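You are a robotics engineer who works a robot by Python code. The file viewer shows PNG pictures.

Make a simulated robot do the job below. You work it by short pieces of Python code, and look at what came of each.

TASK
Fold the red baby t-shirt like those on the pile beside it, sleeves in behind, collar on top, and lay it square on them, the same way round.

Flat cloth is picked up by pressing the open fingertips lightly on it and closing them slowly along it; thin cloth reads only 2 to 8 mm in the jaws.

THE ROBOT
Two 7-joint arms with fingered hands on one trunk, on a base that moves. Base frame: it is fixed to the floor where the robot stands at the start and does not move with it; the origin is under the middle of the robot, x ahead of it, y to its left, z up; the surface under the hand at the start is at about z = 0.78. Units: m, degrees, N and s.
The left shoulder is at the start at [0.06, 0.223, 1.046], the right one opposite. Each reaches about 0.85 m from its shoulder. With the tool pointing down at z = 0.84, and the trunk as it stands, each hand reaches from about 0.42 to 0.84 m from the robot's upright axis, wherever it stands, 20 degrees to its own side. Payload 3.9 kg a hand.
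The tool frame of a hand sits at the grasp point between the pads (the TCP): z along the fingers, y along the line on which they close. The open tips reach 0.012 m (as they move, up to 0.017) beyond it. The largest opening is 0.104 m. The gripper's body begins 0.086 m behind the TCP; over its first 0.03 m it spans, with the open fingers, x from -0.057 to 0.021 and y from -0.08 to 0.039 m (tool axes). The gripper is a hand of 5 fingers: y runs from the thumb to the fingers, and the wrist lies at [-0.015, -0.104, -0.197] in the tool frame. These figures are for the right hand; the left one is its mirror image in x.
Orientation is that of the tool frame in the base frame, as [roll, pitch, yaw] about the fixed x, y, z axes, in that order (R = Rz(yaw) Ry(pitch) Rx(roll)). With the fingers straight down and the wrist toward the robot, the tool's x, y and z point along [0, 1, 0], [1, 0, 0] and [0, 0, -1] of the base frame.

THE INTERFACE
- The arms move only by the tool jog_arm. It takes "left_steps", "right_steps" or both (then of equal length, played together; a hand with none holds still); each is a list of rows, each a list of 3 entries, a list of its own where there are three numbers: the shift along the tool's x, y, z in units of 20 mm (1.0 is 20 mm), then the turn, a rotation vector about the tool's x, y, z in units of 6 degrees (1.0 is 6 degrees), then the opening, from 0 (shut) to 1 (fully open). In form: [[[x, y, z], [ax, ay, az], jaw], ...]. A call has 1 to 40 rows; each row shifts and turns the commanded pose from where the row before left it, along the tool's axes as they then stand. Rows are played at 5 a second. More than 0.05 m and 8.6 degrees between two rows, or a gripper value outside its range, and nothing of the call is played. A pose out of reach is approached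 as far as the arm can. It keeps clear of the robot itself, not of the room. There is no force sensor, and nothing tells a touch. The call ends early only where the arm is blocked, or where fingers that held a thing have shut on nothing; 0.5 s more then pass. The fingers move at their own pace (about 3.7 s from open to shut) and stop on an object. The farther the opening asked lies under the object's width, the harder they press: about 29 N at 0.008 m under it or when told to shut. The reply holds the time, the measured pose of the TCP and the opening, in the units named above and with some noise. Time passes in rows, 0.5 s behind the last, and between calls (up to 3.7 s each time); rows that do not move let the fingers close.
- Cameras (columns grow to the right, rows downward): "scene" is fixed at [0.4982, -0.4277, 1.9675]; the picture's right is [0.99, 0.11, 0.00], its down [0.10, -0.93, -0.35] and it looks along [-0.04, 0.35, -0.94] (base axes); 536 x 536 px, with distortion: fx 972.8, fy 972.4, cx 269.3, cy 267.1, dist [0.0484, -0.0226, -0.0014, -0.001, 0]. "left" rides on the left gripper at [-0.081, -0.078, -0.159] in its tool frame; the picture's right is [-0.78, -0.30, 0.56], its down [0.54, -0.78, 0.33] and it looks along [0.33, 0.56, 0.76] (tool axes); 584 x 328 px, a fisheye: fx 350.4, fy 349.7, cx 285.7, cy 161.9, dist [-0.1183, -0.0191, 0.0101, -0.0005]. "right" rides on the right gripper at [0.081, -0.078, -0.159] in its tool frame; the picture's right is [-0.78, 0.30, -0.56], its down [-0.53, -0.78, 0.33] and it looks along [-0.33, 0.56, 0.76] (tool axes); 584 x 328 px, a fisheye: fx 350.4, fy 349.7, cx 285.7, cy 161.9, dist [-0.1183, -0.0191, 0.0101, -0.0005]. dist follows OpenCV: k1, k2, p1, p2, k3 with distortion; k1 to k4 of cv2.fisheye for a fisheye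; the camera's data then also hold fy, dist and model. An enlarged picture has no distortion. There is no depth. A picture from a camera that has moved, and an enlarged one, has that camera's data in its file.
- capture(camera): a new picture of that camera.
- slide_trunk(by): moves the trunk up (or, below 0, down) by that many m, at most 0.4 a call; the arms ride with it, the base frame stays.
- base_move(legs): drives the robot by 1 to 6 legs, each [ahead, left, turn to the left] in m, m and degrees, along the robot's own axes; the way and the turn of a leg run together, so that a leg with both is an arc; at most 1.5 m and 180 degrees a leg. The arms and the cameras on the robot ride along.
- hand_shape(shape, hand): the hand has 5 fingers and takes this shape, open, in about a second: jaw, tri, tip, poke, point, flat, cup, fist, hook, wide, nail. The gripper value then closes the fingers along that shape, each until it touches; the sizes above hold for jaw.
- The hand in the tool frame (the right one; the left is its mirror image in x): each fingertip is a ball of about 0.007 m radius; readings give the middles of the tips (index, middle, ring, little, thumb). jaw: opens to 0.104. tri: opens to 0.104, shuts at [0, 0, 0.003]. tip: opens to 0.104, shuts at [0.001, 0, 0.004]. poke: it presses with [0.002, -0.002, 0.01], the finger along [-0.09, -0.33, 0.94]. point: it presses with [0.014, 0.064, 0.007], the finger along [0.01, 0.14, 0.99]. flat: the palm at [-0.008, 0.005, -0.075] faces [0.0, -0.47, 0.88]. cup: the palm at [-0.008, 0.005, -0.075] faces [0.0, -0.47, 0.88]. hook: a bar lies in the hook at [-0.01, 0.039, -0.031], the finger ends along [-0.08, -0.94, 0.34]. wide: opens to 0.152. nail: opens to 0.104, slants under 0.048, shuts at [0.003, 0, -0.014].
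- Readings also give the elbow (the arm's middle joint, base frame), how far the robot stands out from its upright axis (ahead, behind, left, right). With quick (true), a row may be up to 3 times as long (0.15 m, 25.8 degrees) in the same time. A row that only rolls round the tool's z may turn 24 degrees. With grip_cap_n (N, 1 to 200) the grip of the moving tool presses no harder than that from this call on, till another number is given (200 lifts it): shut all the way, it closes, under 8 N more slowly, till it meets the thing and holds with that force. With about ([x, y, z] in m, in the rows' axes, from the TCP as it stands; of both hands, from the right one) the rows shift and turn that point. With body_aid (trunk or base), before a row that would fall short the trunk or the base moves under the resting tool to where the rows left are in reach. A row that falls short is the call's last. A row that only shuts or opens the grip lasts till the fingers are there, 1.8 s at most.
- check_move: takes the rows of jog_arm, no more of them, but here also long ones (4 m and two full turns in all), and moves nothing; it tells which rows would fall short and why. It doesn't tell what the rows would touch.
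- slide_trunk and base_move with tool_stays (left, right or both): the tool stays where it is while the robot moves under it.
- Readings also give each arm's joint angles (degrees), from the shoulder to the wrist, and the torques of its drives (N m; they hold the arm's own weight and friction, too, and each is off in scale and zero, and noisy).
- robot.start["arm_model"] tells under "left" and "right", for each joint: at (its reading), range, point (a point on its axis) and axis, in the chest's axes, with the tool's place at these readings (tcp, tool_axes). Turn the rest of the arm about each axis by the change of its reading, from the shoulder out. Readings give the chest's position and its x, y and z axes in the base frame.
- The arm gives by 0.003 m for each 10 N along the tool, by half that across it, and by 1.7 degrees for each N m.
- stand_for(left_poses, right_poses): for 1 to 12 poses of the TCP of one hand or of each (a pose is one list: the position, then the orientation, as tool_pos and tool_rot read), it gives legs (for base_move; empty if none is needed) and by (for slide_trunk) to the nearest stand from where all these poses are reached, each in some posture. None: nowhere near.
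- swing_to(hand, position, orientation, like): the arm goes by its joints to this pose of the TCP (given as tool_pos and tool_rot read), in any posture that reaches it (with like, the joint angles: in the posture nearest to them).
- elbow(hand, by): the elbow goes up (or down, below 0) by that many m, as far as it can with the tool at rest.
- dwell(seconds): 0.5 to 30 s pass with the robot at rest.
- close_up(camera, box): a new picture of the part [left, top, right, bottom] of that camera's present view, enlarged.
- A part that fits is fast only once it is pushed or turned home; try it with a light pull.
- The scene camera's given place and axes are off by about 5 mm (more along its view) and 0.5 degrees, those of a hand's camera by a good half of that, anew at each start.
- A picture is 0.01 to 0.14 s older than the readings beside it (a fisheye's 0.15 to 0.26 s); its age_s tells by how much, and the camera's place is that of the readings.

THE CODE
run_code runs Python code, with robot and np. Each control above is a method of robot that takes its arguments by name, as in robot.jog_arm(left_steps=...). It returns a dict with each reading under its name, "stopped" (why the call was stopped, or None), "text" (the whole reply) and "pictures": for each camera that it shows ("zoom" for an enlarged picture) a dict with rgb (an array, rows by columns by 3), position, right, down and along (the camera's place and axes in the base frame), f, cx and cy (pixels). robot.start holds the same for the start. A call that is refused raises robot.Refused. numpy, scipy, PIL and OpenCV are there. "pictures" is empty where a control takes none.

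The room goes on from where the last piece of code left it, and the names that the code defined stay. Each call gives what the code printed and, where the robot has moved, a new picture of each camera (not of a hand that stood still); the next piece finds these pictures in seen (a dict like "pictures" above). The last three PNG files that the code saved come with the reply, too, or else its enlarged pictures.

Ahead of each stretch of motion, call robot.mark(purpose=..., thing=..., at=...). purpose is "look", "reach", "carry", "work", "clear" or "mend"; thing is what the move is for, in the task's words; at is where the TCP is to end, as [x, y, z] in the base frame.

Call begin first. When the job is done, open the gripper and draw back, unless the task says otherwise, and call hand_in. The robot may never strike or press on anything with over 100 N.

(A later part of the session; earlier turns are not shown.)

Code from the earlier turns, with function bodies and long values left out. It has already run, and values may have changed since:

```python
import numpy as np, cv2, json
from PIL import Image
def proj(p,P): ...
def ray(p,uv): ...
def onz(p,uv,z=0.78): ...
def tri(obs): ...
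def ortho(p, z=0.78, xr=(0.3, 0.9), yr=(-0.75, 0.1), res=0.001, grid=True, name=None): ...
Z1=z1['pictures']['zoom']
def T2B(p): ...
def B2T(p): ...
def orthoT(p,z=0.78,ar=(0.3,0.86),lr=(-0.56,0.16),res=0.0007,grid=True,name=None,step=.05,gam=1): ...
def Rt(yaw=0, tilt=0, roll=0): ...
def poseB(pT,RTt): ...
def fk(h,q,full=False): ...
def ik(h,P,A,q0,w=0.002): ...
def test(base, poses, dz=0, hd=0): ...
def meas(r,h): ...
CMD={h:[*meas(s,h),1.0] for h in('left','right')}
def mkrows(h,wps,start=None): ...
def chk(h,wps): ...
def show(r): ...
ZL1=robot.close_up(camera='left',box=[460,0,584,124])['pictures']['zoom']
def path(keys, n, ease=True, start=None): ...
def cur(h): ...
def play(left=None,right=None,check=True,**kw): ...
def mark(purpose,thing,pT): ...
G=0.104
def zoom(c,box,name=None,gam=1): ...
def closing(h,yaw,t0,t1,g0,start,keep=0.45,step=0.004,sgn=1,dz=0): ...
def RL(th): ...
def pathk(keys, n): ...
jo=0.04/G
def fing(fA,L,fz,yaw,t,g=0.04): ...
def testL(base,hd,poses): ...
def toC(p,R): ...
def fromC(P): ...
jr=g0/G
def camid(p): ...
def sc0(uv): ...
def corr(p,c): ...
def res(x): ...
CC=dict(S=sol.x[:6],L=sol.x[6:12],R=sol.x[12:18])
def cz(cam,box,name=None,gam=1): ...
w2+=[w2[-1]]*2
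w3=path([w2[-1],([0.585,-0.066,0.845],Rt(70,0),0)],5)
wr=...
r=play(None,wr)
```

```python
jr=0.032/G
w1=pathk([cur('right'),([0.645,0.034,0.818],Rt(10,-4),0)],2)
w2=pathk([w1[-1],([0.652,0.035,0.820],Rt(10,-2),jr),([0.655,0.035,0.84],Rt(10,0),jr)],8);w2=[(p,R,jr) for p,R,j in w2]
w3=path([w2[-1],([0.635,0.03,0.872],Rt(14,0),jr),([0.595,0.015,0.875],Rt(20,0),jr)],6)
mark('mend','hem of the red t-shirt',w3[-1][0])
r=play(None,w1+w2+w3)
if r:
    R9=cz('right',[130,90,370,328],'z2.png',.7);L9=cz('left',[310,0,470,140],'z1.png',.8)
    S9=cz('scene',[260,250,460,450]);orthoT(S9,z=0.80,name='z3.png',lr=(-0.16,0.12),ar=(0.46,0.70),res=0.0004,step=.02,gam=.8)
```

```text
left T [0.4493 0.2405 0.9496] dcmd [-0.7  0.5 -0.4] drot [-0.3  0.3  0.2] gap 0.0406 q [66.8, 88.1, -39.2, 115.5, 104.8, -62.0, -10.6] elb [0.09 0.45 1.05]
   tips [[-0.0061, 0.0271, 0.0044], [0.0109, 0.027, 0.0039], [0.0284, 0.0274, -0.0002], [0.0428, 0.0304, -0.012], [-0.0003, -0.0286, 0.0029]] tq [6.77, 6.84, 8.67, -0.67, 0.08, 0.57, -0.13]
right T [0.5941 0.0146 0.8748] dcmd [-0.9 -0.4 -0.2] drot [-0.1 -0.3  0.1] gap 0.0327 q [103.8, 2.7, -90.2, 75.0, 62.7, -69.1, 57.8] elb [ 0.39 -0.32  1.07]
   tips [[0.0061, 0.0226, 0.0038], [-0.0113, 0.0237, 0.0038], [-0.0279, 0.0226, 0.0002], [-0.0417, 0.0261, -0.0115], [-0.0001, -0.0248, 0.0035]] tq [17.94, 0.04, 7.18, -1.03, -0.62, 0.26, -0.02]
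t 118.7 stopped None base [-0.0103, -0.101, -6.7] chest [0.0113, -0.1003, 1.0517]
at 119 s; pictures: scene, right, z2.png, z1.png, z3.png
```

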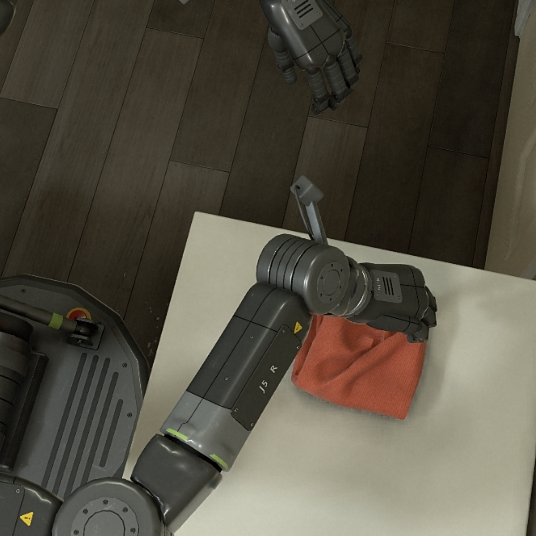

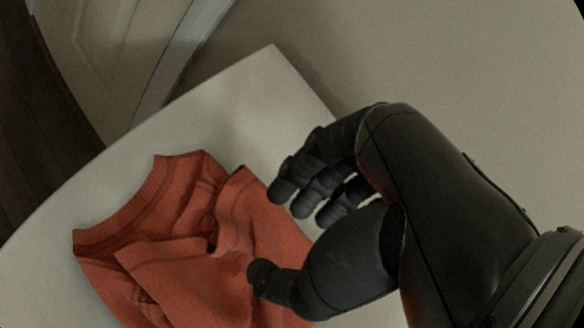

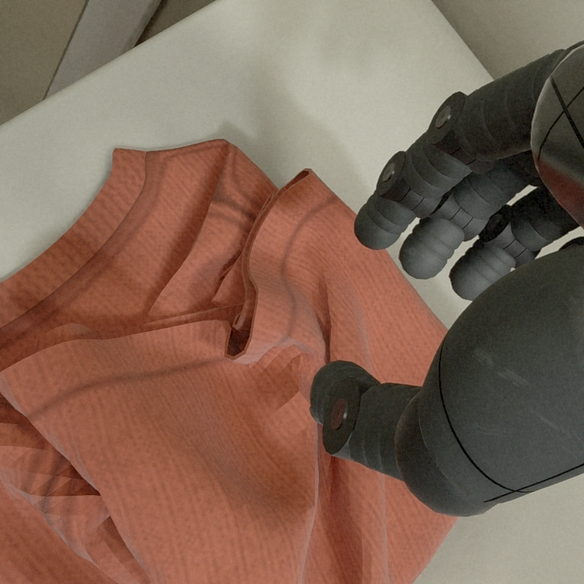

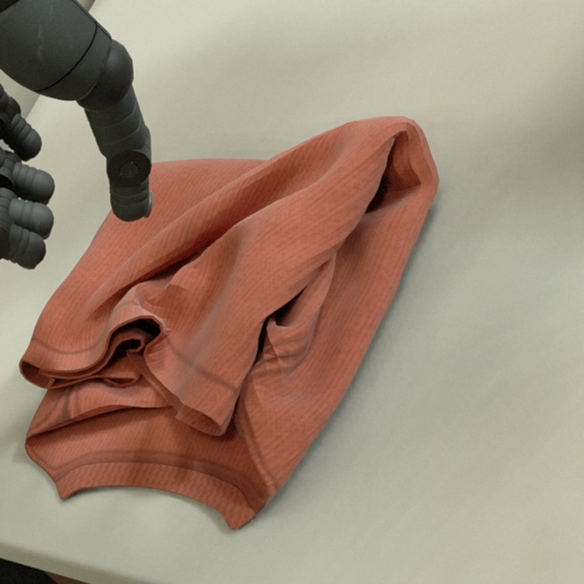

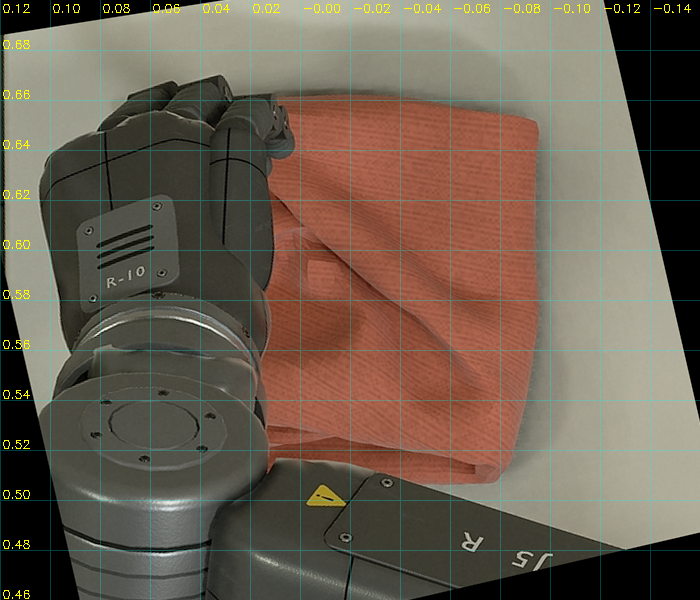

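```python
P9=dict(seen)
for n,o in dict(n=[(R9,(1,371)),(L9,(222,435))],hump=[(R9,(247,362)),(L9,(160,320))],foot=[(R9,(227,322)),(L9,(145,350))],F=[(R9,(308,170)),(L9,(21,366))],nst=[(R9,(28,418)),(L9,(240,390))],colF=[(R9,(115,149)),(L9,(65,499))],shF=[(R9,(226,140)),(L9,(26,440))]).items():
    X,e=tri(o);print(n,B2T(X),e)
R9b=cz('right',[100,140,288,328],'z2.png',.7);L9b=cz('left',[340,45,420,125],'z1.png',.8)
orthoT(R9,z=0.812,name='z3.png',lr=(-0.08,0.12),ar=(0.48,0.68),res=0.0003,step=.02,gam=.7);
```

```text
n [0.5331 0.0635 0.8038] [array([ 0.8, -4.9]), array([ 3.1, -1.5])]
hump [0.5826 0.0167 0.8159] [array([ 0.4, -5.8]), array([ 3.8, -1.9])]
foot [0.5884 0.0288 0.8094] [array([ 0.4, -3.1]), array([ 2.1, -0.9])]
F [0.6459 0.0494 0.8194] [array([ 1. , -3.3]), array([ 2.6, -0.4])]
nst [0.528  0.0491 0.8148] [array([ 0.4, -2.8]), array([ 1.7, -0.9])]
colF [0.6088 0.099  0.7865] [array([ 0.6, -2.2]), array([ 1.7, -0.3])]
shF [0.6404 0.0772 0.7976] [array([ 0.9, -2.7]), array([ 2.2, -0.3])]
at 119 s; pictures: z2.png, z1.png, z3.png
```

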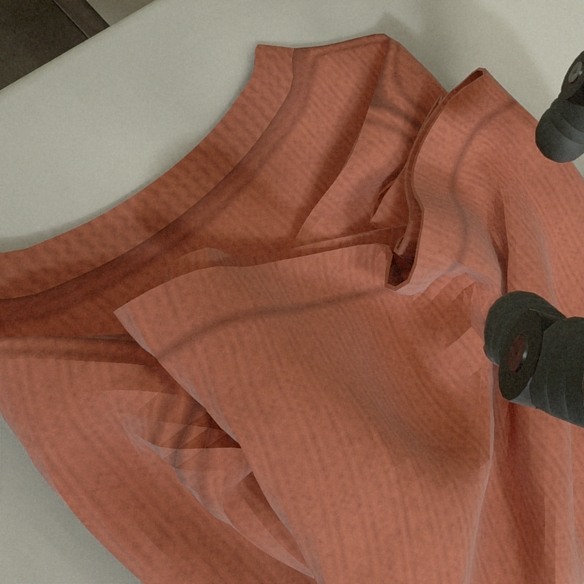

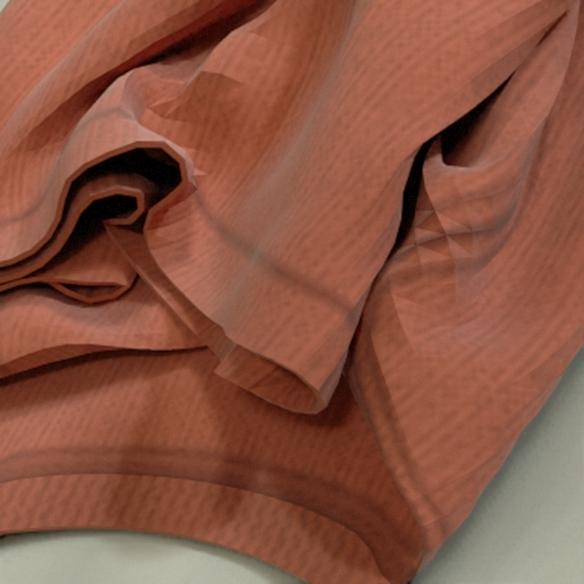

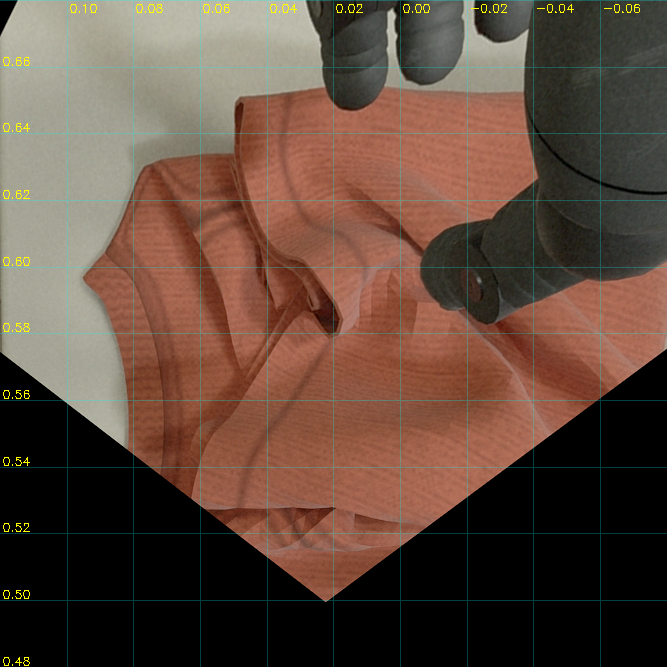

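```python
g0=0.046;jr=g0/G
wr=path([cur('right'),([0.567,0.021,0.84],Rt(2,0),jr),([0.563,0.022,0.8125],Rt(-3,1),jr)],8);wr=[(p,R,jr) for p,R,j in wr]
w2=closing('right',-3,1,3,g0,wr[-1][0],keep=0.42,step=0.004,sgn=-1)
mark('mend','near hem corner of the red t-shirt',w2[-1][0])
r=play(None,wr+w2+[w2[-1]])
if r:
    R9=cz('right',[150,110,370,328],'z2.png',.7);L9=cz('left',[310,0,470,140],'z1.png',.8)
```

```text
left T [0.4494 0.2407 0.9496] dcmd [-0.6  0.7 -0.4] drot [-0.3  0.3  0.2] gap 0.0406 q [66.7, 88.0, -39.3, 115.5, 104.7, -62.0, -10.5] elb [0.09 0.45 1.05]
   tips [[-0.0061, 0.0271, 0.0044], [0.0109, 0.027, 0.0039], [0.0284, 0.0274, -0.0002], [0.0428, 0.0304, -0.012], [-0.0003, -0.0286, 0.0029]] tq [6.53, 6.07, 8.62, -0.31, 0.09, 0.65, -0.13]
right T [0.5445 0.0226 0.8122] dcmd [-0.5 -0.4 -0.3] drot [0.  0.2 0.1] gap 0.0135 q [96.9, -2.7, -93.8, 82.9, 47.4, -86.0, 91.7] elb [ 0.39 -0.29  1.03]
   tips [[0.0054, 0.0122, 0.0028], [-0.0115, 0.0117, 0.0036], [-0.0282, 0.0085, 0.0008], [-0.0429, 0.0113, -0.0118], [0.0013, -0.0064, 0.0003]] tq [15.83, -0.25, 6.81, -0.01, -0.8, -0.11, -0.02]
t 123.1 stopped None base [-0.0103, -0.101, -6.7] chest [0.011, -0.0999, 1.0525]
at 123 s; pictures: scene, right, z2.png, z1.png
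```

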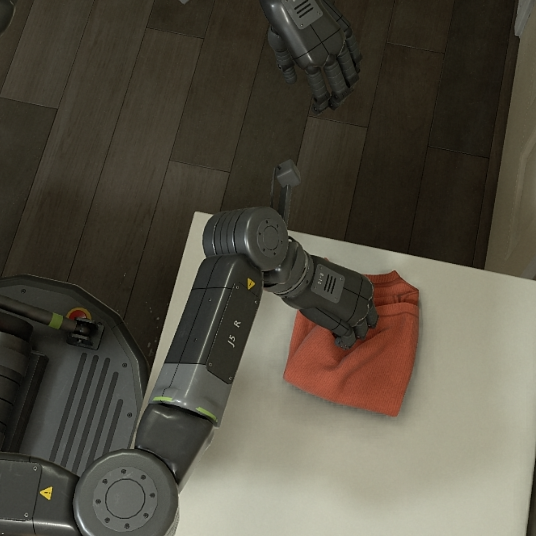

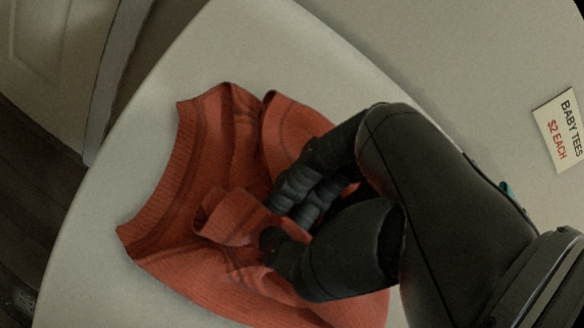

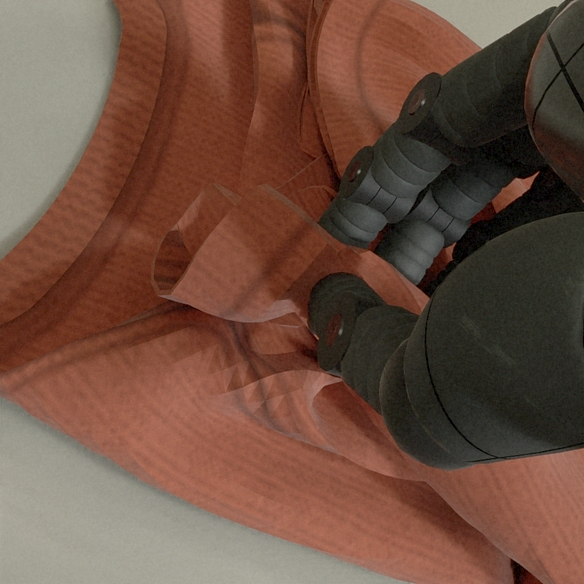

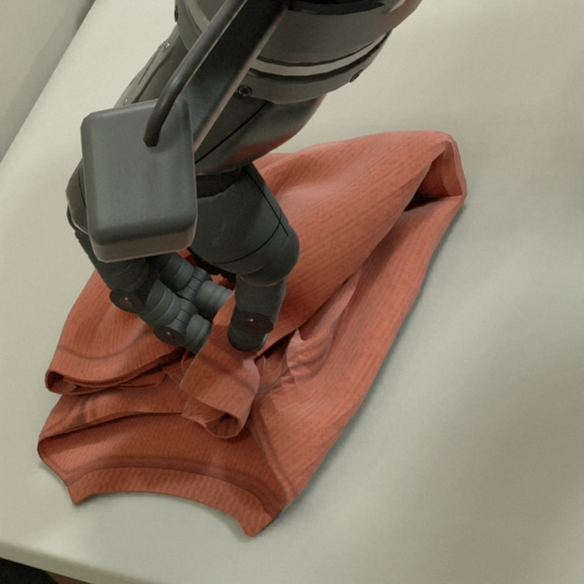

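```python
wr=pathk([cur('right'),([0.535,0.026,0.826],Rt(-2,10),0),([0.520,0.030,0.824],Rt(0,20),0),([0.510,0.032,0.816],Rt(2,28),0)],9)
mark('mend','near hem corner of the red t-shirt',wr[-1][0])
r=play(None,wr)
if r:
    R9=cz('right',[130,90,370,328],'z2.png',.7);L9=cz('left',[310,0,470,140],'z1.png',.8)
    S9=cz('scene',[260,250,460,450]);orthoT(S9,z=0.80,name='z3.png',lr=(-0.16,0.12),ar=(0.46,0.70),res=0.0004,step=.02,gam=.8)
```

```text
left T [0.4491 0.2405 0.9498] dcmd [-0.9  0.5 -0.2] drot [-0.3  0.3  0.2] gap 0.0406 q [66.7, 88.0, -39.3, 115.5, 104.6, -62.0, -10.5] elb [0.09 0.45 1.05]
   tips [[-0.0061, 0.0271, 0.0044], [0.0109, 0.027, 0.0039], [0.0284, 0.0274, -0.0002], [0.0428, 0.0304, -0.012], [-0.0003, -0.0286, 0.0029]] tq [6.1, 6.15, 8.47, -0.38, 0.0, 0.69, -0.15]
right T [0.5094 0.0316 0.8163] dcmd [-0.6 -0.4  0.3] drot [0.2 0.1 0.1] gap 0.0133 q [86.5, -2.4, -97.0, 100.0, 11.7, -98.7, 98.8] elb [ 0.38 -0.29  0.97]
   tips [[0.0054, 0.0122, 0.0028], [-0.0115, 0.0117, 0.0036], [-0.0282, 0.0085, 0.0008], [-0.0429, 0.0113, -0.0118], [0.0003, -0.005, -0.0002]] tq [13.71, -2.34, 6.52, 0.9, -1.11, -0.11, 0.06]
t 125.4 stopped None base [-0.0103, -0.101, -6.7] chest [0.0104, -0.0999, 1.0527]
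at 126 s; pictures: scene, right, z2.png, z1.png, z3.png
```

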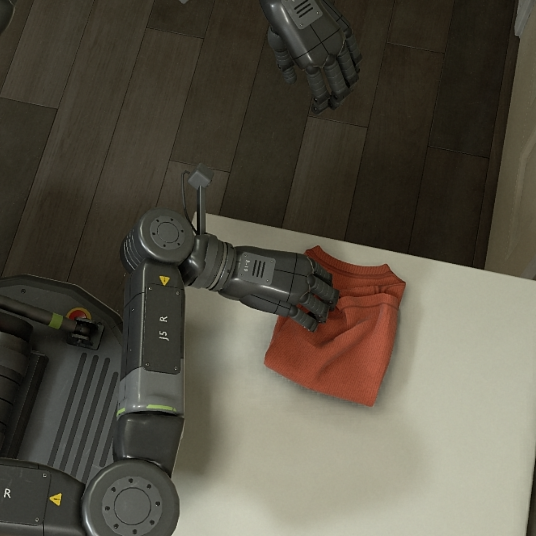

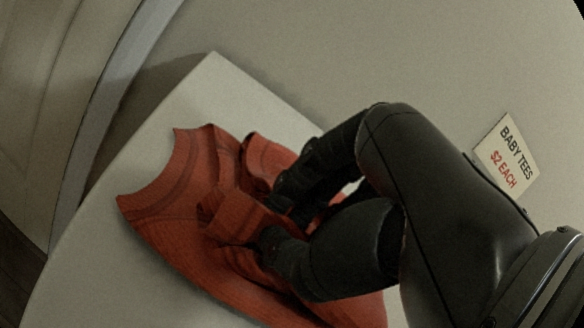

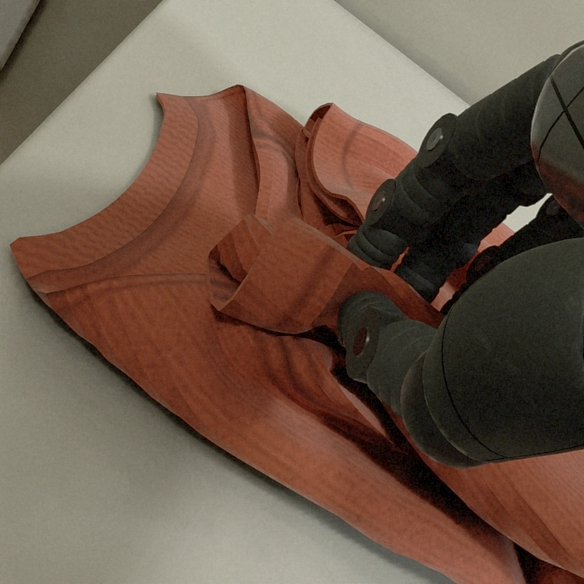

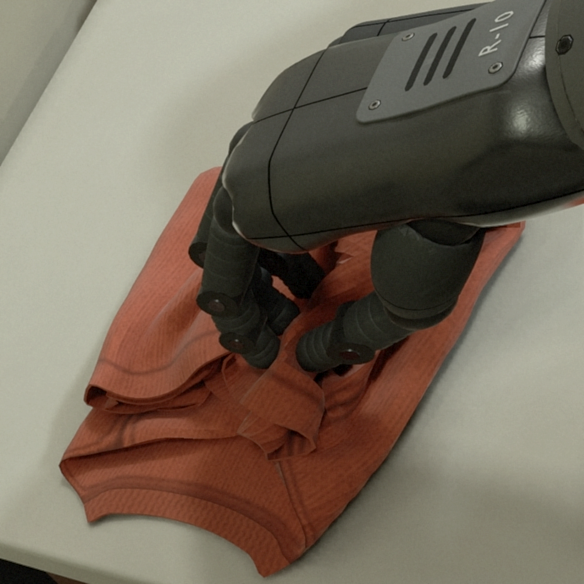

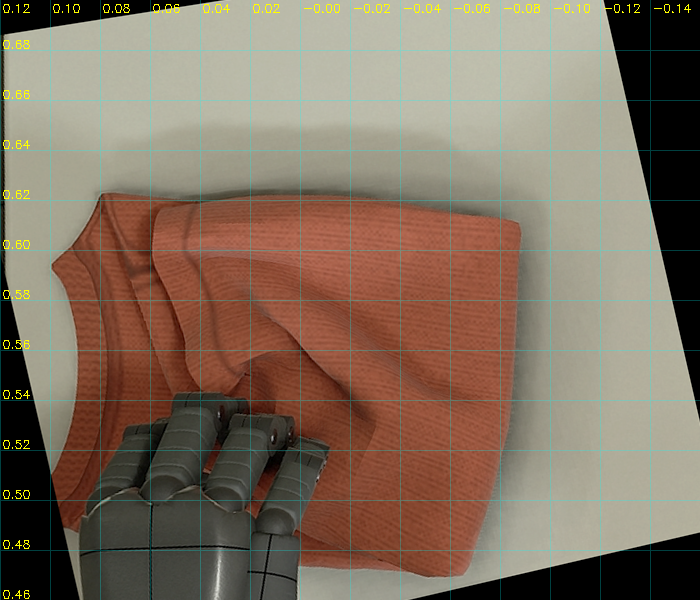

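```python
g=0.036
w1=pathk([cur('right'),fing(0.521,0.032,0.820,2,10,g),fing(0.518,0.034,0.818,2,-12,g)],8);w1=[(p,R,g/G) for p,R,j in w1]
w2=pathk([w1[-1],fing(0.500,0.035,0.8155,2,-14,g),fing(0.486,0.035,0.818,2,-14,g),fing(0.485,0.028,0.845,8,-10,g)],7)
w3=path([w2[-1],([0.49,-0.015,0.885],Rt(45,-4),0.05/G),([0.541,-0.06,0.885],Rt(86,0),0.05/G)],16)
mark('mend','near hem corner of the red t-shirt',w2[-1][0])
r=play(None,w1+w2)
mark('reach','folded red t-shirt',w3[-1][0])
r=play(None,w3)
if r:
    R9=cz('right',[110,60,378,328],'z2.png',.7);L9=cz('left',[330,0,490,140],'z1.png',.8)
    S9=cz('scene',[240,230,440,430]);orthoT(S9,z=0.80,name='z3.png',lr=(-0.14,0.14),ar=(0.42,0.66),res=0.0004,step=.02,gam=.8)
```

```text
left T [0.4494 0.2406 0.9496] dcmd [-0.6  0.6 -0.4] drot [-0.3  0.3  0.2] gap 0.0406 q [66.7, 88.0, -39.2, 115.5, 104.7, -62.0, -10.5] elb [0.09 0.45 1.05]
   tips [[-0.0061, 0.0271, 0.0044], [0.0109, 0.027, 0.0039], [0.0284, 0.0274, -0.0002], [0.0428, 0.0304, -0.012], [-0.0003, -0.0286, 0.0029]] tq [6.34, 6.53, 8.64, -0.62, 0.08, 0.61, -0.14]
right T [0.4607 0.0241 0.8539] dcmd [-0.6 -0.6  0.6] drot [0.1 0.1 0. ] gap 0.0355 q [99.6, 0.2, -85.7, 93.0, 62.9, -91.2, 83.5] elb [ 0.39 -0.3   1.04]
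   tips [[0.0062, 0.0248, 0.0033], [-0.0113, 0.0253, 0.0041], [-0.0281, 0.0261, 0.0005], [-0.0428, 0.0278, -0.012], [0.0002, -0.0256, 0.0025]] tq [15.61, -0.52, 6.87, -0.02, -0.7, -0.07, 0.05]
t 129.0 stopped None base [-0.0103, -0.101, -6.7] chest [0.011, -0.1, 1.0521]
left T [0.4496 0.2406 0.9496] dcmd [-0.4  0.6 -0.4] drot [-0.3  0.3  0.2] gap 0.0406 q [66.7, 88.2, -39.2, 115.5, 104.9, -62.0, -10.7] elb [0.09 0.45 1.05]
   tips [[-0.0061, 0.0271, 0.0044], [0.0109, 0.027, 0.0039], [0.0284, 0.0274, -0.0002], [0.0428, 0.0304, -0.012], [-0.0003, -0.0286, 0.0029]] tq [6.97, 7.0, 8.64, -0.06, 0.11, 0.62, -0.11]
right T [ 0.5408 -0.0604  0.8861] dcmd [-0.2 -0.4  1.1] drot [ 0.   0.2 -0. ] gap 0.0487 q [93.5, 18.2, -72.5, 78.7, 98.0, -70.8, -28.4] elb [ 0.38 -0.41  1.02]
   tips [[0.0065, 0.0323, 0.0041], [-0.011, 0.0324, 0.0041], [-0.0285, 0.0335, 0.0012], [-0.0416, 0.0354, -0.0121], [-0.0013, -0.0333, 0.0036]] tq [17.02, -0.45, 7.23, 1.21, 0.25, 0.58, 0.05]
t 132.6 stopped None base [-0.0103, -0.101, -6.7] chest [0.0115, -0.1007, 1.0519]
at 133 s; pictures: scene, right, z2.png, z1.png, z3.png
```

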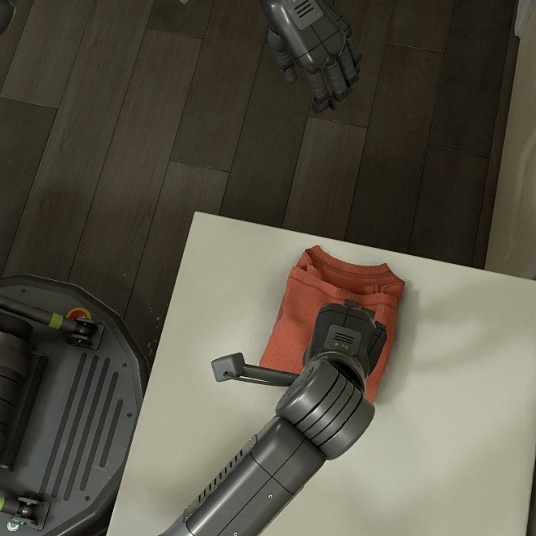

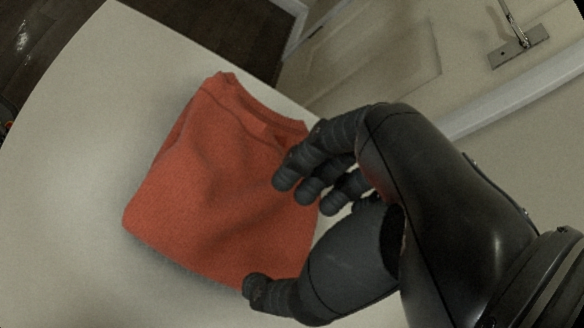

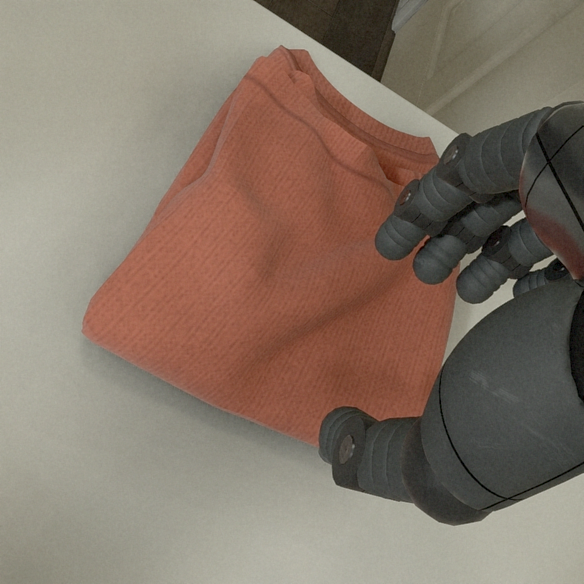

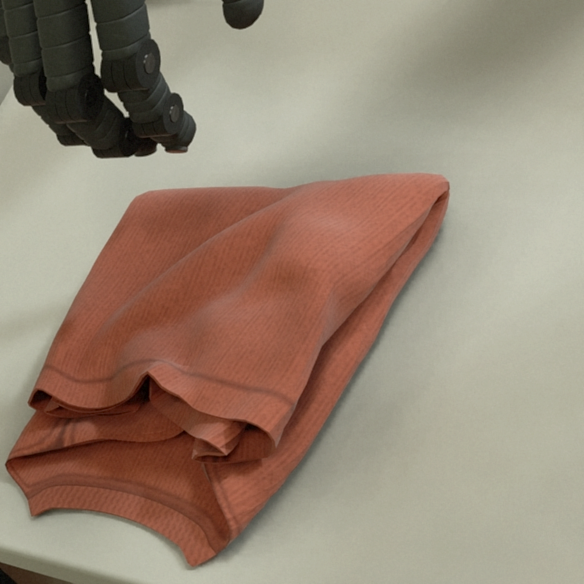

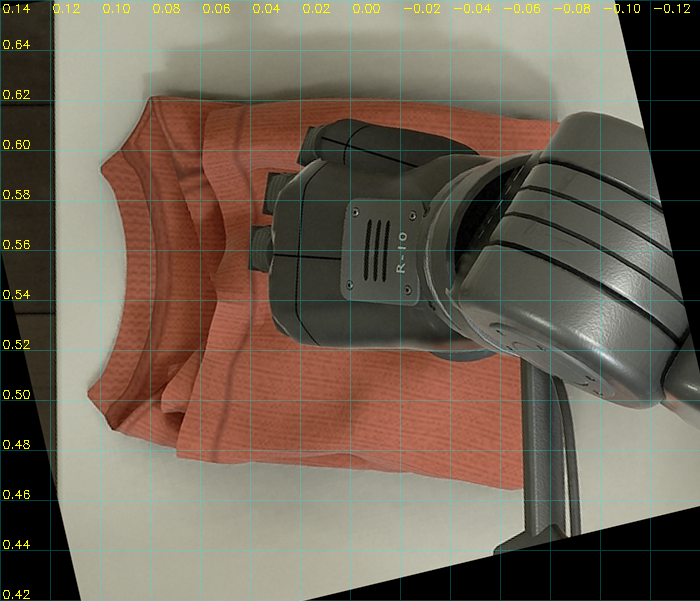

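```python
P10=dict(seen)
orthoT(R9,z=0.792,name='z1.png',lr=(-0.14,0.14),ar=(0.42,0.66),res=0.0004,step=.02,gam=.8)
Z1c=corr(Z1,CC['R']);ZL1c=corr(ZL1,CC['L'])
for n,o in dict(sailtip=[(Z1c,(339,266)),(ZL1c,(414,418))],sailR=[(Z1c,(448,219)),(ZL1c,(400,352))],collarL=[(Z1c,(172,366)),(ZL1c,(459,527))],farL=[(Z1c,(305,63)),(ZL1c,(238,440))],shL=[(Z1c,(139,270)),(ZL1c,(358,527))],neck=[(Z1c,(300,333)),(ZL1c,(462,440))]).items():
    X,e=tri(o);print(n,B2T(X),e)
a=orthoT(Z1c,z=0.826,ar=(0.54,0.80),lr=(-0.50,-0.26),res=0.0005,step=.02);b=orthoT(Z1c,z=0.842,ar=(0.54,0.80),lr=(-0.50,-0.26),res=0.0005,step=.02)
Image.fromarray(np.hstack([a,b])).save('z2.png')
```

```text
sailtip [ 0.671  -0.373   0.8392] [array([ 1.2, -0.9]), array([0.2, 0.9])]
sailR [ 0.7301 -0.4148  0.8429] [array([-1.3,  1.1]), array([-0.2, -1.1])]
collarL [ 0.5866 -0.3277  0.8278] [array([-1.4,  0.9]), array([-0.2, -0.9])]
farL [ 0.7554 -0.3077  0.8334] [array([-0.5,  0.5]), array([-0.1, -0.4])]
shL [ 0.6166 -0.2949  0.8271] [array([ 5.8, -3.8]), array([0.9, 3.4])]
neck [ 0.6367 -0.3745  0.8317] [array([ 5. , -3.8]), array([1. , 3.7])]
at 133 s; pictures: z1.png, z2.png
```

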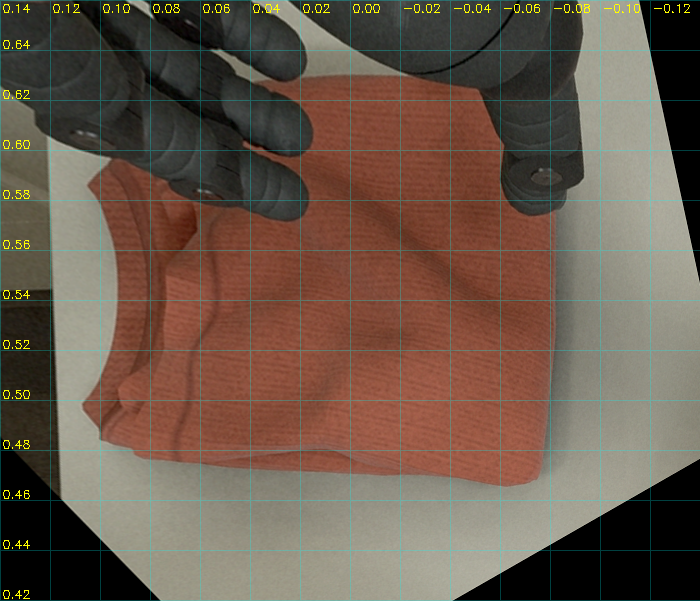

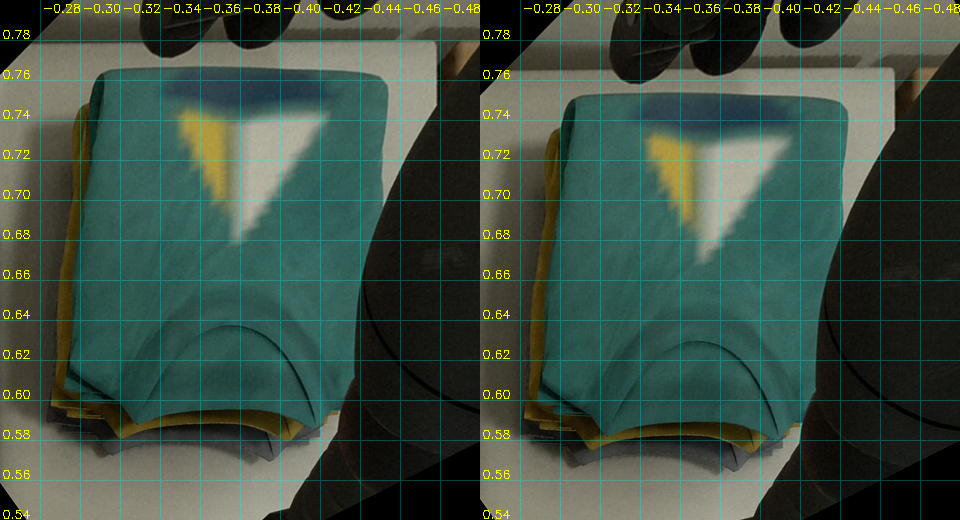

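```python
g0=0.034;jr=g0/G
wr=path([cur('right'),([0.5425,-0.0675,0.82],Rt(86,8),jr),([0.5425,-0.0675,0.7945],Rt(86,8),jr)],8);wr=[(p,R,jr) for p,R,j in wr]
w2=closing('right',86,8,14,g0,wr[-1][0],keep=0.42,step=0.0035,dz=-0.002)
mark('reach','folded red t-shirt',w2[-1][0])
r=play(None,wr+w2+[w2[-1]]*2,grip_cap_n=14)
if r:
    R9=cz('right',[170,130,370,328],'z2.png',.7);L9=cz('left',[330,0,490,140],'z1.png',.8)
```

```text
left T [0.4492 0.2406 0.9497] dcmd [-0.8  0.6 -0.3] drot [-0.3  0.3  0.2] gap 0.0406 q [66.8, 88.1, -39.2, 115.4, 104.9, -62.1, -10.7] elb [0.09 0.45 1.04]
   tips [[-0.0061, 0.0271, 0.0044], [0.0109, 0.027, 0.0039], [0.0284, 0.0274, -0.0002], [0.0428, 0.0304, -0.012], [-0.0003, -0.0286, 0.0029]] tq [6.57, 5.85, 8.57, -0.36, 0.08, 0.6, -0.13]
right T [ 0.5429 -0.0549  0.7948] dcmd [-0.5 -0.4  2.1] drot [ 0.1  0.1 -0.1] gap 0.0083 q [77.2, 22.8, -69.3, 80.6, 98.8, -55.5, -41.6] elb [ 0.35 -0.43  0.93]
   tips [[0.0063, 0.0106, 0.0042], [-0.0109, 0.0116, 0.0041], [-0.0284, 0.0082, 0.0014], [-0.0437, 0.0087, -0.0116], [0.0021, -0.0047, -0.0005]] tq [14.67, 0.54, 5.33, 1.56, -0.05, 0.23, -0.01]
t 137.0 stopped None base [-0.0104, -0.101, -6.7] chest [0.0107, -0.1009, 1.0513]
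at 137 s; pictures: scene, right, z2.png, z1.png
```

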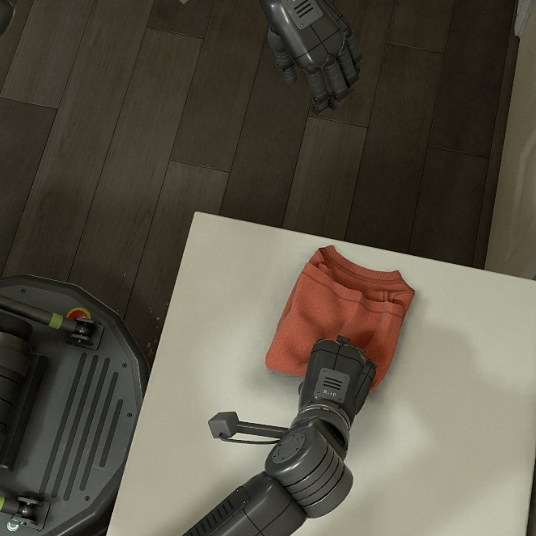

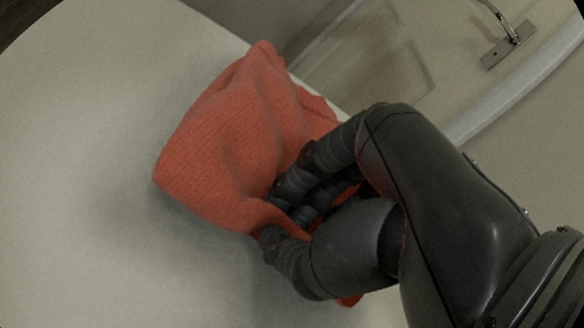

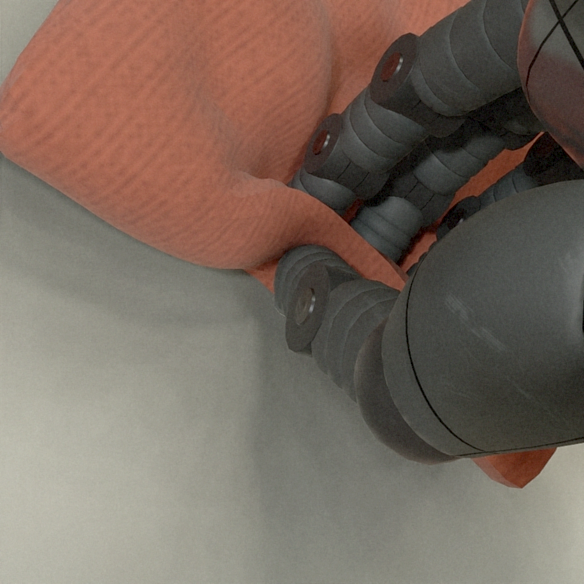

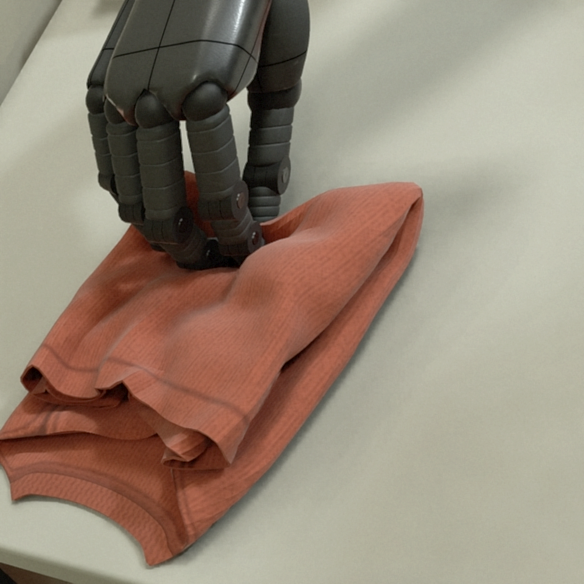

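```python
wr=path([cur('right'),([0.547,-0.040,0.845],Rt(86,11),0),([0.552,-0.012,0.90],Rt(86,5),0),([0.555,0.0,0.935],Rt(86,0),0)],13)
mark('carry','folded red t-shirt',wr[-1][0])
r=play(None,wr)
if r:
    R9=cz('right',[130,90,370,328],'z2.png',.7);L9=cz('left',[300,0,500,140],'z1.png',.8);S9=cz('scene',[240,200,440,400],'z3.png',.8)
```

```text
left T [0.4494 0.2407 0.9496] dcmd [-0.6  0.7 -0.4] drot [-0.3  0.3  0.2] gap 0.0406 q [66.8, 88.1, -39.2, 115.6, 104.8, -62.1, -10.5] elb [0.09 0.45 1.04]
   tips [[-0.0061, 0.0271, 0.0044], [0.0109, 0.027, 0.0039], [0.0284, 0.0274, -0.0002], [0.0428, 0.0304, -0.012], [-0.0003, -0.0286, 0.0029]] tq [6.77, 5.73, 8.82, -0.21, 0.05, 0.63, -0.1]
right T [ 0.5544 -0.      0.9349] dcmd [-0.6 -0.  -0.1] drot [ 0.  -0.  -0.1] gap 0.0081 q [99.4, 6.5, -70.9, 65.7, 98.5, -74.0, -28.1] elb [ 0.39 -0.34  1.05]
   tips [[0.0059, 0.0114, 0.0042], [-0.0109, 0.0116, 0.0041], [-0.0284, 0.0058, 0.0], [-0.0431, 0.0078, -0.0118], [0.0021, -0.0047, -0.0005]] tq [17.88, 0.45, 6.82, 1.12, 0.28, 0.74, 0.03]
t 140.3 stopped None base [-0.0104, -0.101, -6.7] chest [0.0115, -0.1002, 1.0515]
at 140 s; pictures: scene, right, z2.png, z1.png, z3.png
```

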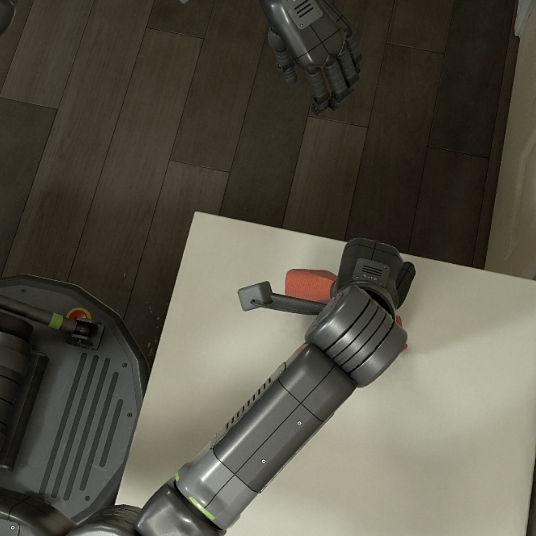

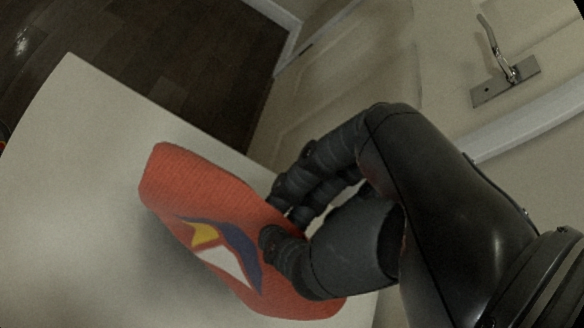

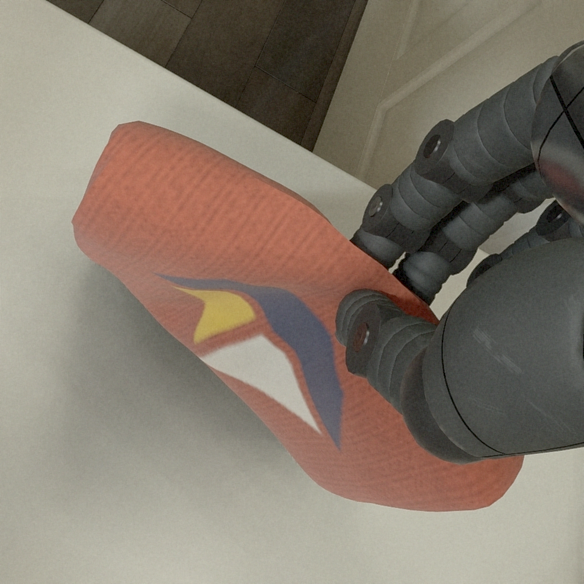

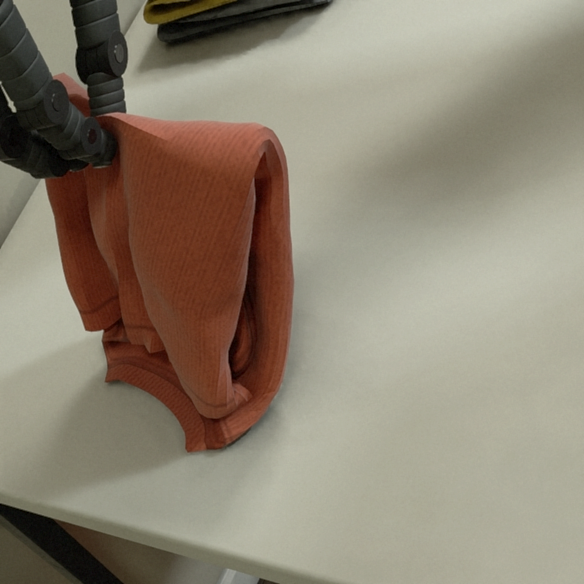

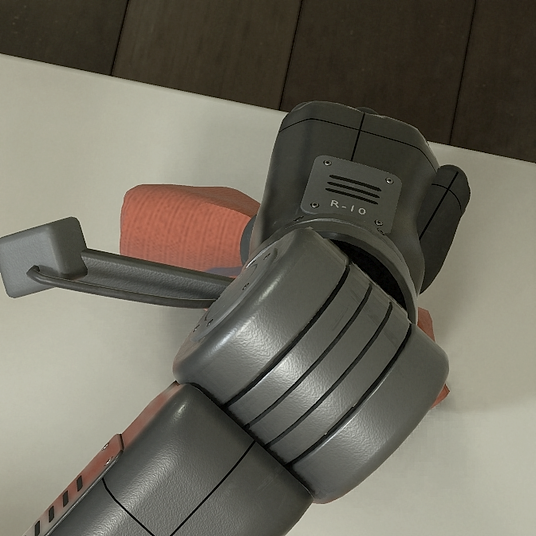

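```python
wr=path([cur('right'),([0.553,-0.03,0.995],Rt(80,0),0),([0.545,-0.2,1.02],Rt(42,0),0),([0.54,-0.37,1.02],Rt(2,0),0)],24)
wl=path([cur('left'),([0.50,0.04,0.93],Rt(-42,24),jo)],16)
wl=[cur('left')]*8+wl
mark('carry','folded red t-shirt',wr[-1][0])
r=play(wl,wr)
if r:
    R9=cz('right',[130,90,370,328],'z2.png',.7)
    uv=proj(seen['left'],T2B([0.60,-0.37,0.91]));print(uv)
    u,v=uv;L9=cz('left',[int(u-100),max(0,int(v-100)),int(u+100),int(v+100)],'z1.png',.8)
```

```text
left T [0.4991 0.0407 0.9299] dcmd [-0.9  0.7 -0.1] drot [-0.2  0.1 -0.2] gap 0.0406 q [67.9, 61.3, -47.0, 126.3, 67.6, -51.4, 20.0] elb [0.21 0.4  0.97]
   tips [[-0.0061, 0.0271, 0.0044], [0.0109, 0.027, 0.0039], [0.0284, 0.0274, -0.0002], [0.0428, 0.0304, -0.012], [-0.0003, -0.0286, 0.0029]] tq [10.0, 3.96, 8.43, 1.16, -0.32, 0.84, -0.15]
right T [ 0.5404 -0.3704  1.0201] dcmd [ 0.4 -0.4  0.1] drot [0.1 0.2 0.2] gap 0.008 q [113.7, 57.7, -75.4, 104.3, 77.9, -87.1, 43.5] elb [ 0.25 -0.59  1.1 ]
   tips [[0.0059, 0.0114, 0.0042], [-0.0102, 0.0113, 0.0038], [-0.0284, 0.0058, 0.0], [-0.0431, 0.0078, -0.0118], [0.0011, -0.0044, 0.0008]] tq [13.26, -2.45, 6.89, -1.38, -0.62, 0.45, 0.01]
t 146.2 stopped None base [-0.0103, -0.101, -6.7] chest [0.0111, -0.1026, 1.0516]
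[ 402.4419 -103.9084]
Traceback (most recent call last):
  File "code67", line 10, in <module>
    u,v=uv;L9=cz('left',[int(u-100),max(0,int(v-100)),int(u+100),int(v+100)],'z1.png',.8)
              ~~^^^^^^^^^^^^^^^^^^^^^^^^^^^^^^^^^^^^^^^^^^^^^^^^^^^^^^^^^^^^^^^^^^^^^^^^^
  File "code56", line 3, in cz
    z=zoom(cam,box,name,gam);return corr(z,CC[cam[0].upper()])
  File "code13", line 4, in zoom
    z=robot.close_up(camera=c,box=box)['pictures']['zoom']
      ~~~~~~~~~~~~~~^^^^^^^^^^^^^^^^^^
Refused: -3 is not a number from 0 to 328
at 147 s; pictures: scene, right, left, z2.png
```

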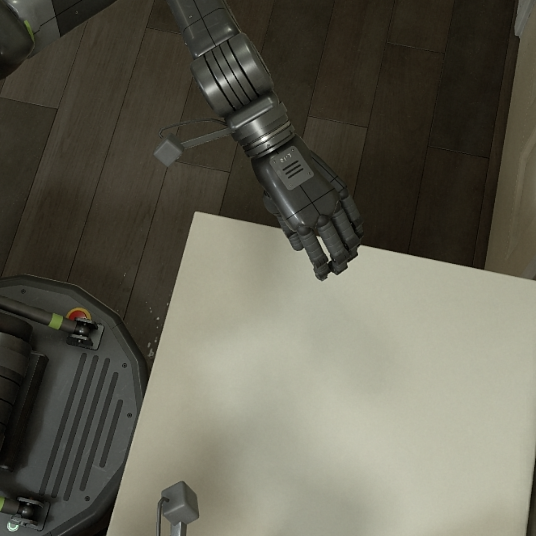

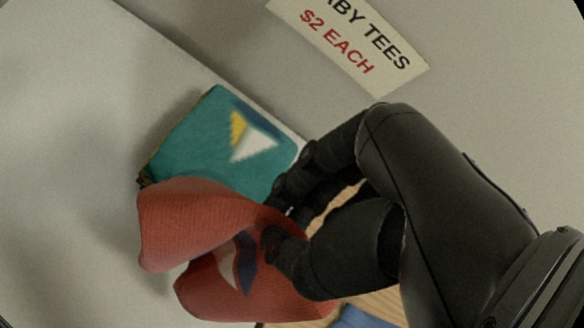

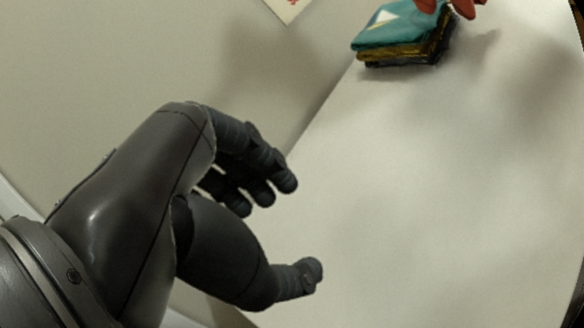

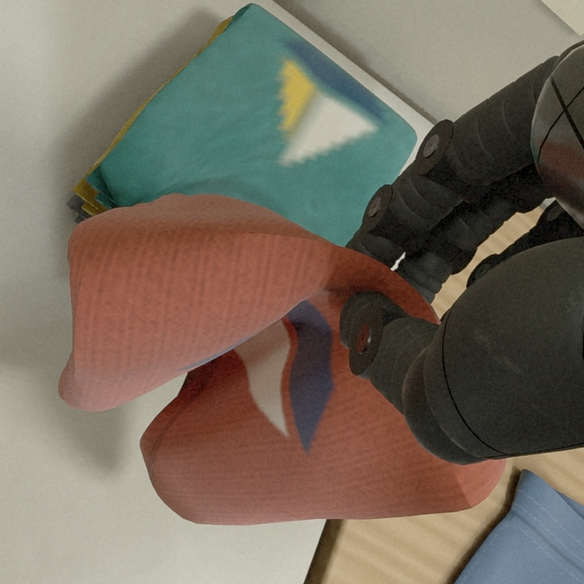

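```python
L9=cz('left',[330,0,560,12],'z1.png',.8);print(L9['rgb'].shape,L9['f'],L9['cx'],L9['cy'])
L9b=cz('left',[400,0,510,10],'z2.png',.8)
```

```text
(584, 584, 3) 415.4 -58.3 580.0
at 148 s; pictures: z1.png, z2.png
```

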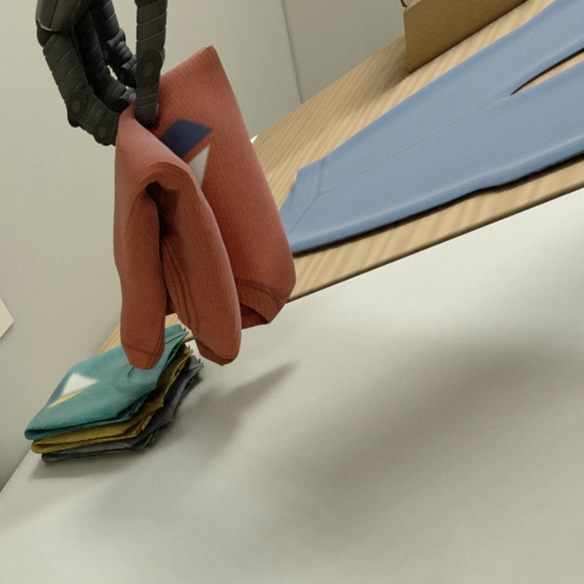

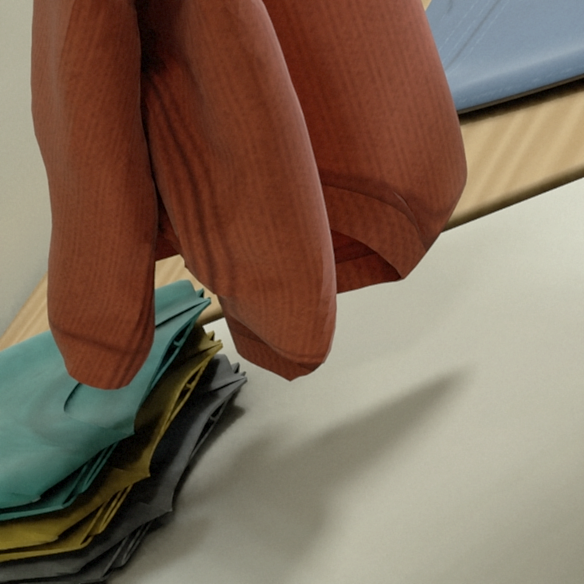

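```python
print(B2T(L9['position']))
def onL(p,uv,L):
    d=B2T(ray(p,uv));o=B2T(p['position']);return o+d*(L-o[1])/d[1]
for n,uv,Ls in [('left collar tip',(292,380),(-0.33,-0.35)),('right collar tip',(402,280),(-0.40,-0.42)),('left shoulder',(328,355),(-0.31,-0.33)),('right shoulder',(466,170),(-0.42,-0.44)),('hem left',(110,390),(-0.30,-0.33)),('collar mid',(228,325),(-0.36,-0.37))]:
    print(n,[onL(L9b,uv,L).round(3) for L in Ls])
for n,o in dict(rsh=[(R9,(141,441)),(L9b,(466,170))],rtop=[(R9,(503,470)),(L9,(211,47))],hullR=[(R9,(304,451)),(L9,(214,128))],sailR=[(R9,(289,438)),(L9,(210,147))]).items():
    X,e=tri(o);print(n,B2T(X),e)
orthoT(R9,z=1.0,name='z1.png',lr=(-0.48,-0.26),ar=(0.44,0.62),res=0.0003,step=.02,gam=.8)
orthoT(R9,z=0.84,name='z2.png',lr=(-0.52,-0.22),ar=(0.44,0.80),res=0.0005,step=.02,gam=.8);
```

```text
[0.3436 0.0699 1.0461]
left collar tip [array([ 0.525, -0.33 ,  0.832]), array([ 0.534, -0.35 ,  0.821])]
right collar tip [array([ 0.511, -0.4  ,  0.821]), array([ 0.518, -0.42 ,  0.811])]
left shoulder [array([ 0.503, -0.31 ,  0.847]), array([ 0.512, -0.33 ,  0.837])]
right shoulder [array([ 0.492, -0.42 ,  0.843]), array([ 0.498, -0.44 ,  0.835])]
hem left [array([ 0.569, -0.3  ,  0.868]), array([ 0.587, -0.33 ,  0.853])]
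collar mid [array([ 0.553, -0.36 ,  0.847]), array([ 0.558, -0.37 ,  0.843])]
rsh [ 0.4934 -0.3751  0.8609] [array([-10.8,  38.5]), array([-54.9,  25.4])]
rtop [ 0.515  -0.4267  1.0218] [array([-0.9, 20.2]), array([-8. ,  6.7])]
hullR [ 0.5069 -0.3856  0.9835] [array([-0.6,  4.3]), array([-1.8,  1.4])]
sailR [ 0.5106 -0.3831  0.9753] [array([-0.3,  1.8]), array([-0.8,  0.6])]
at 148 s; pictures: z1.png, z2.png
```

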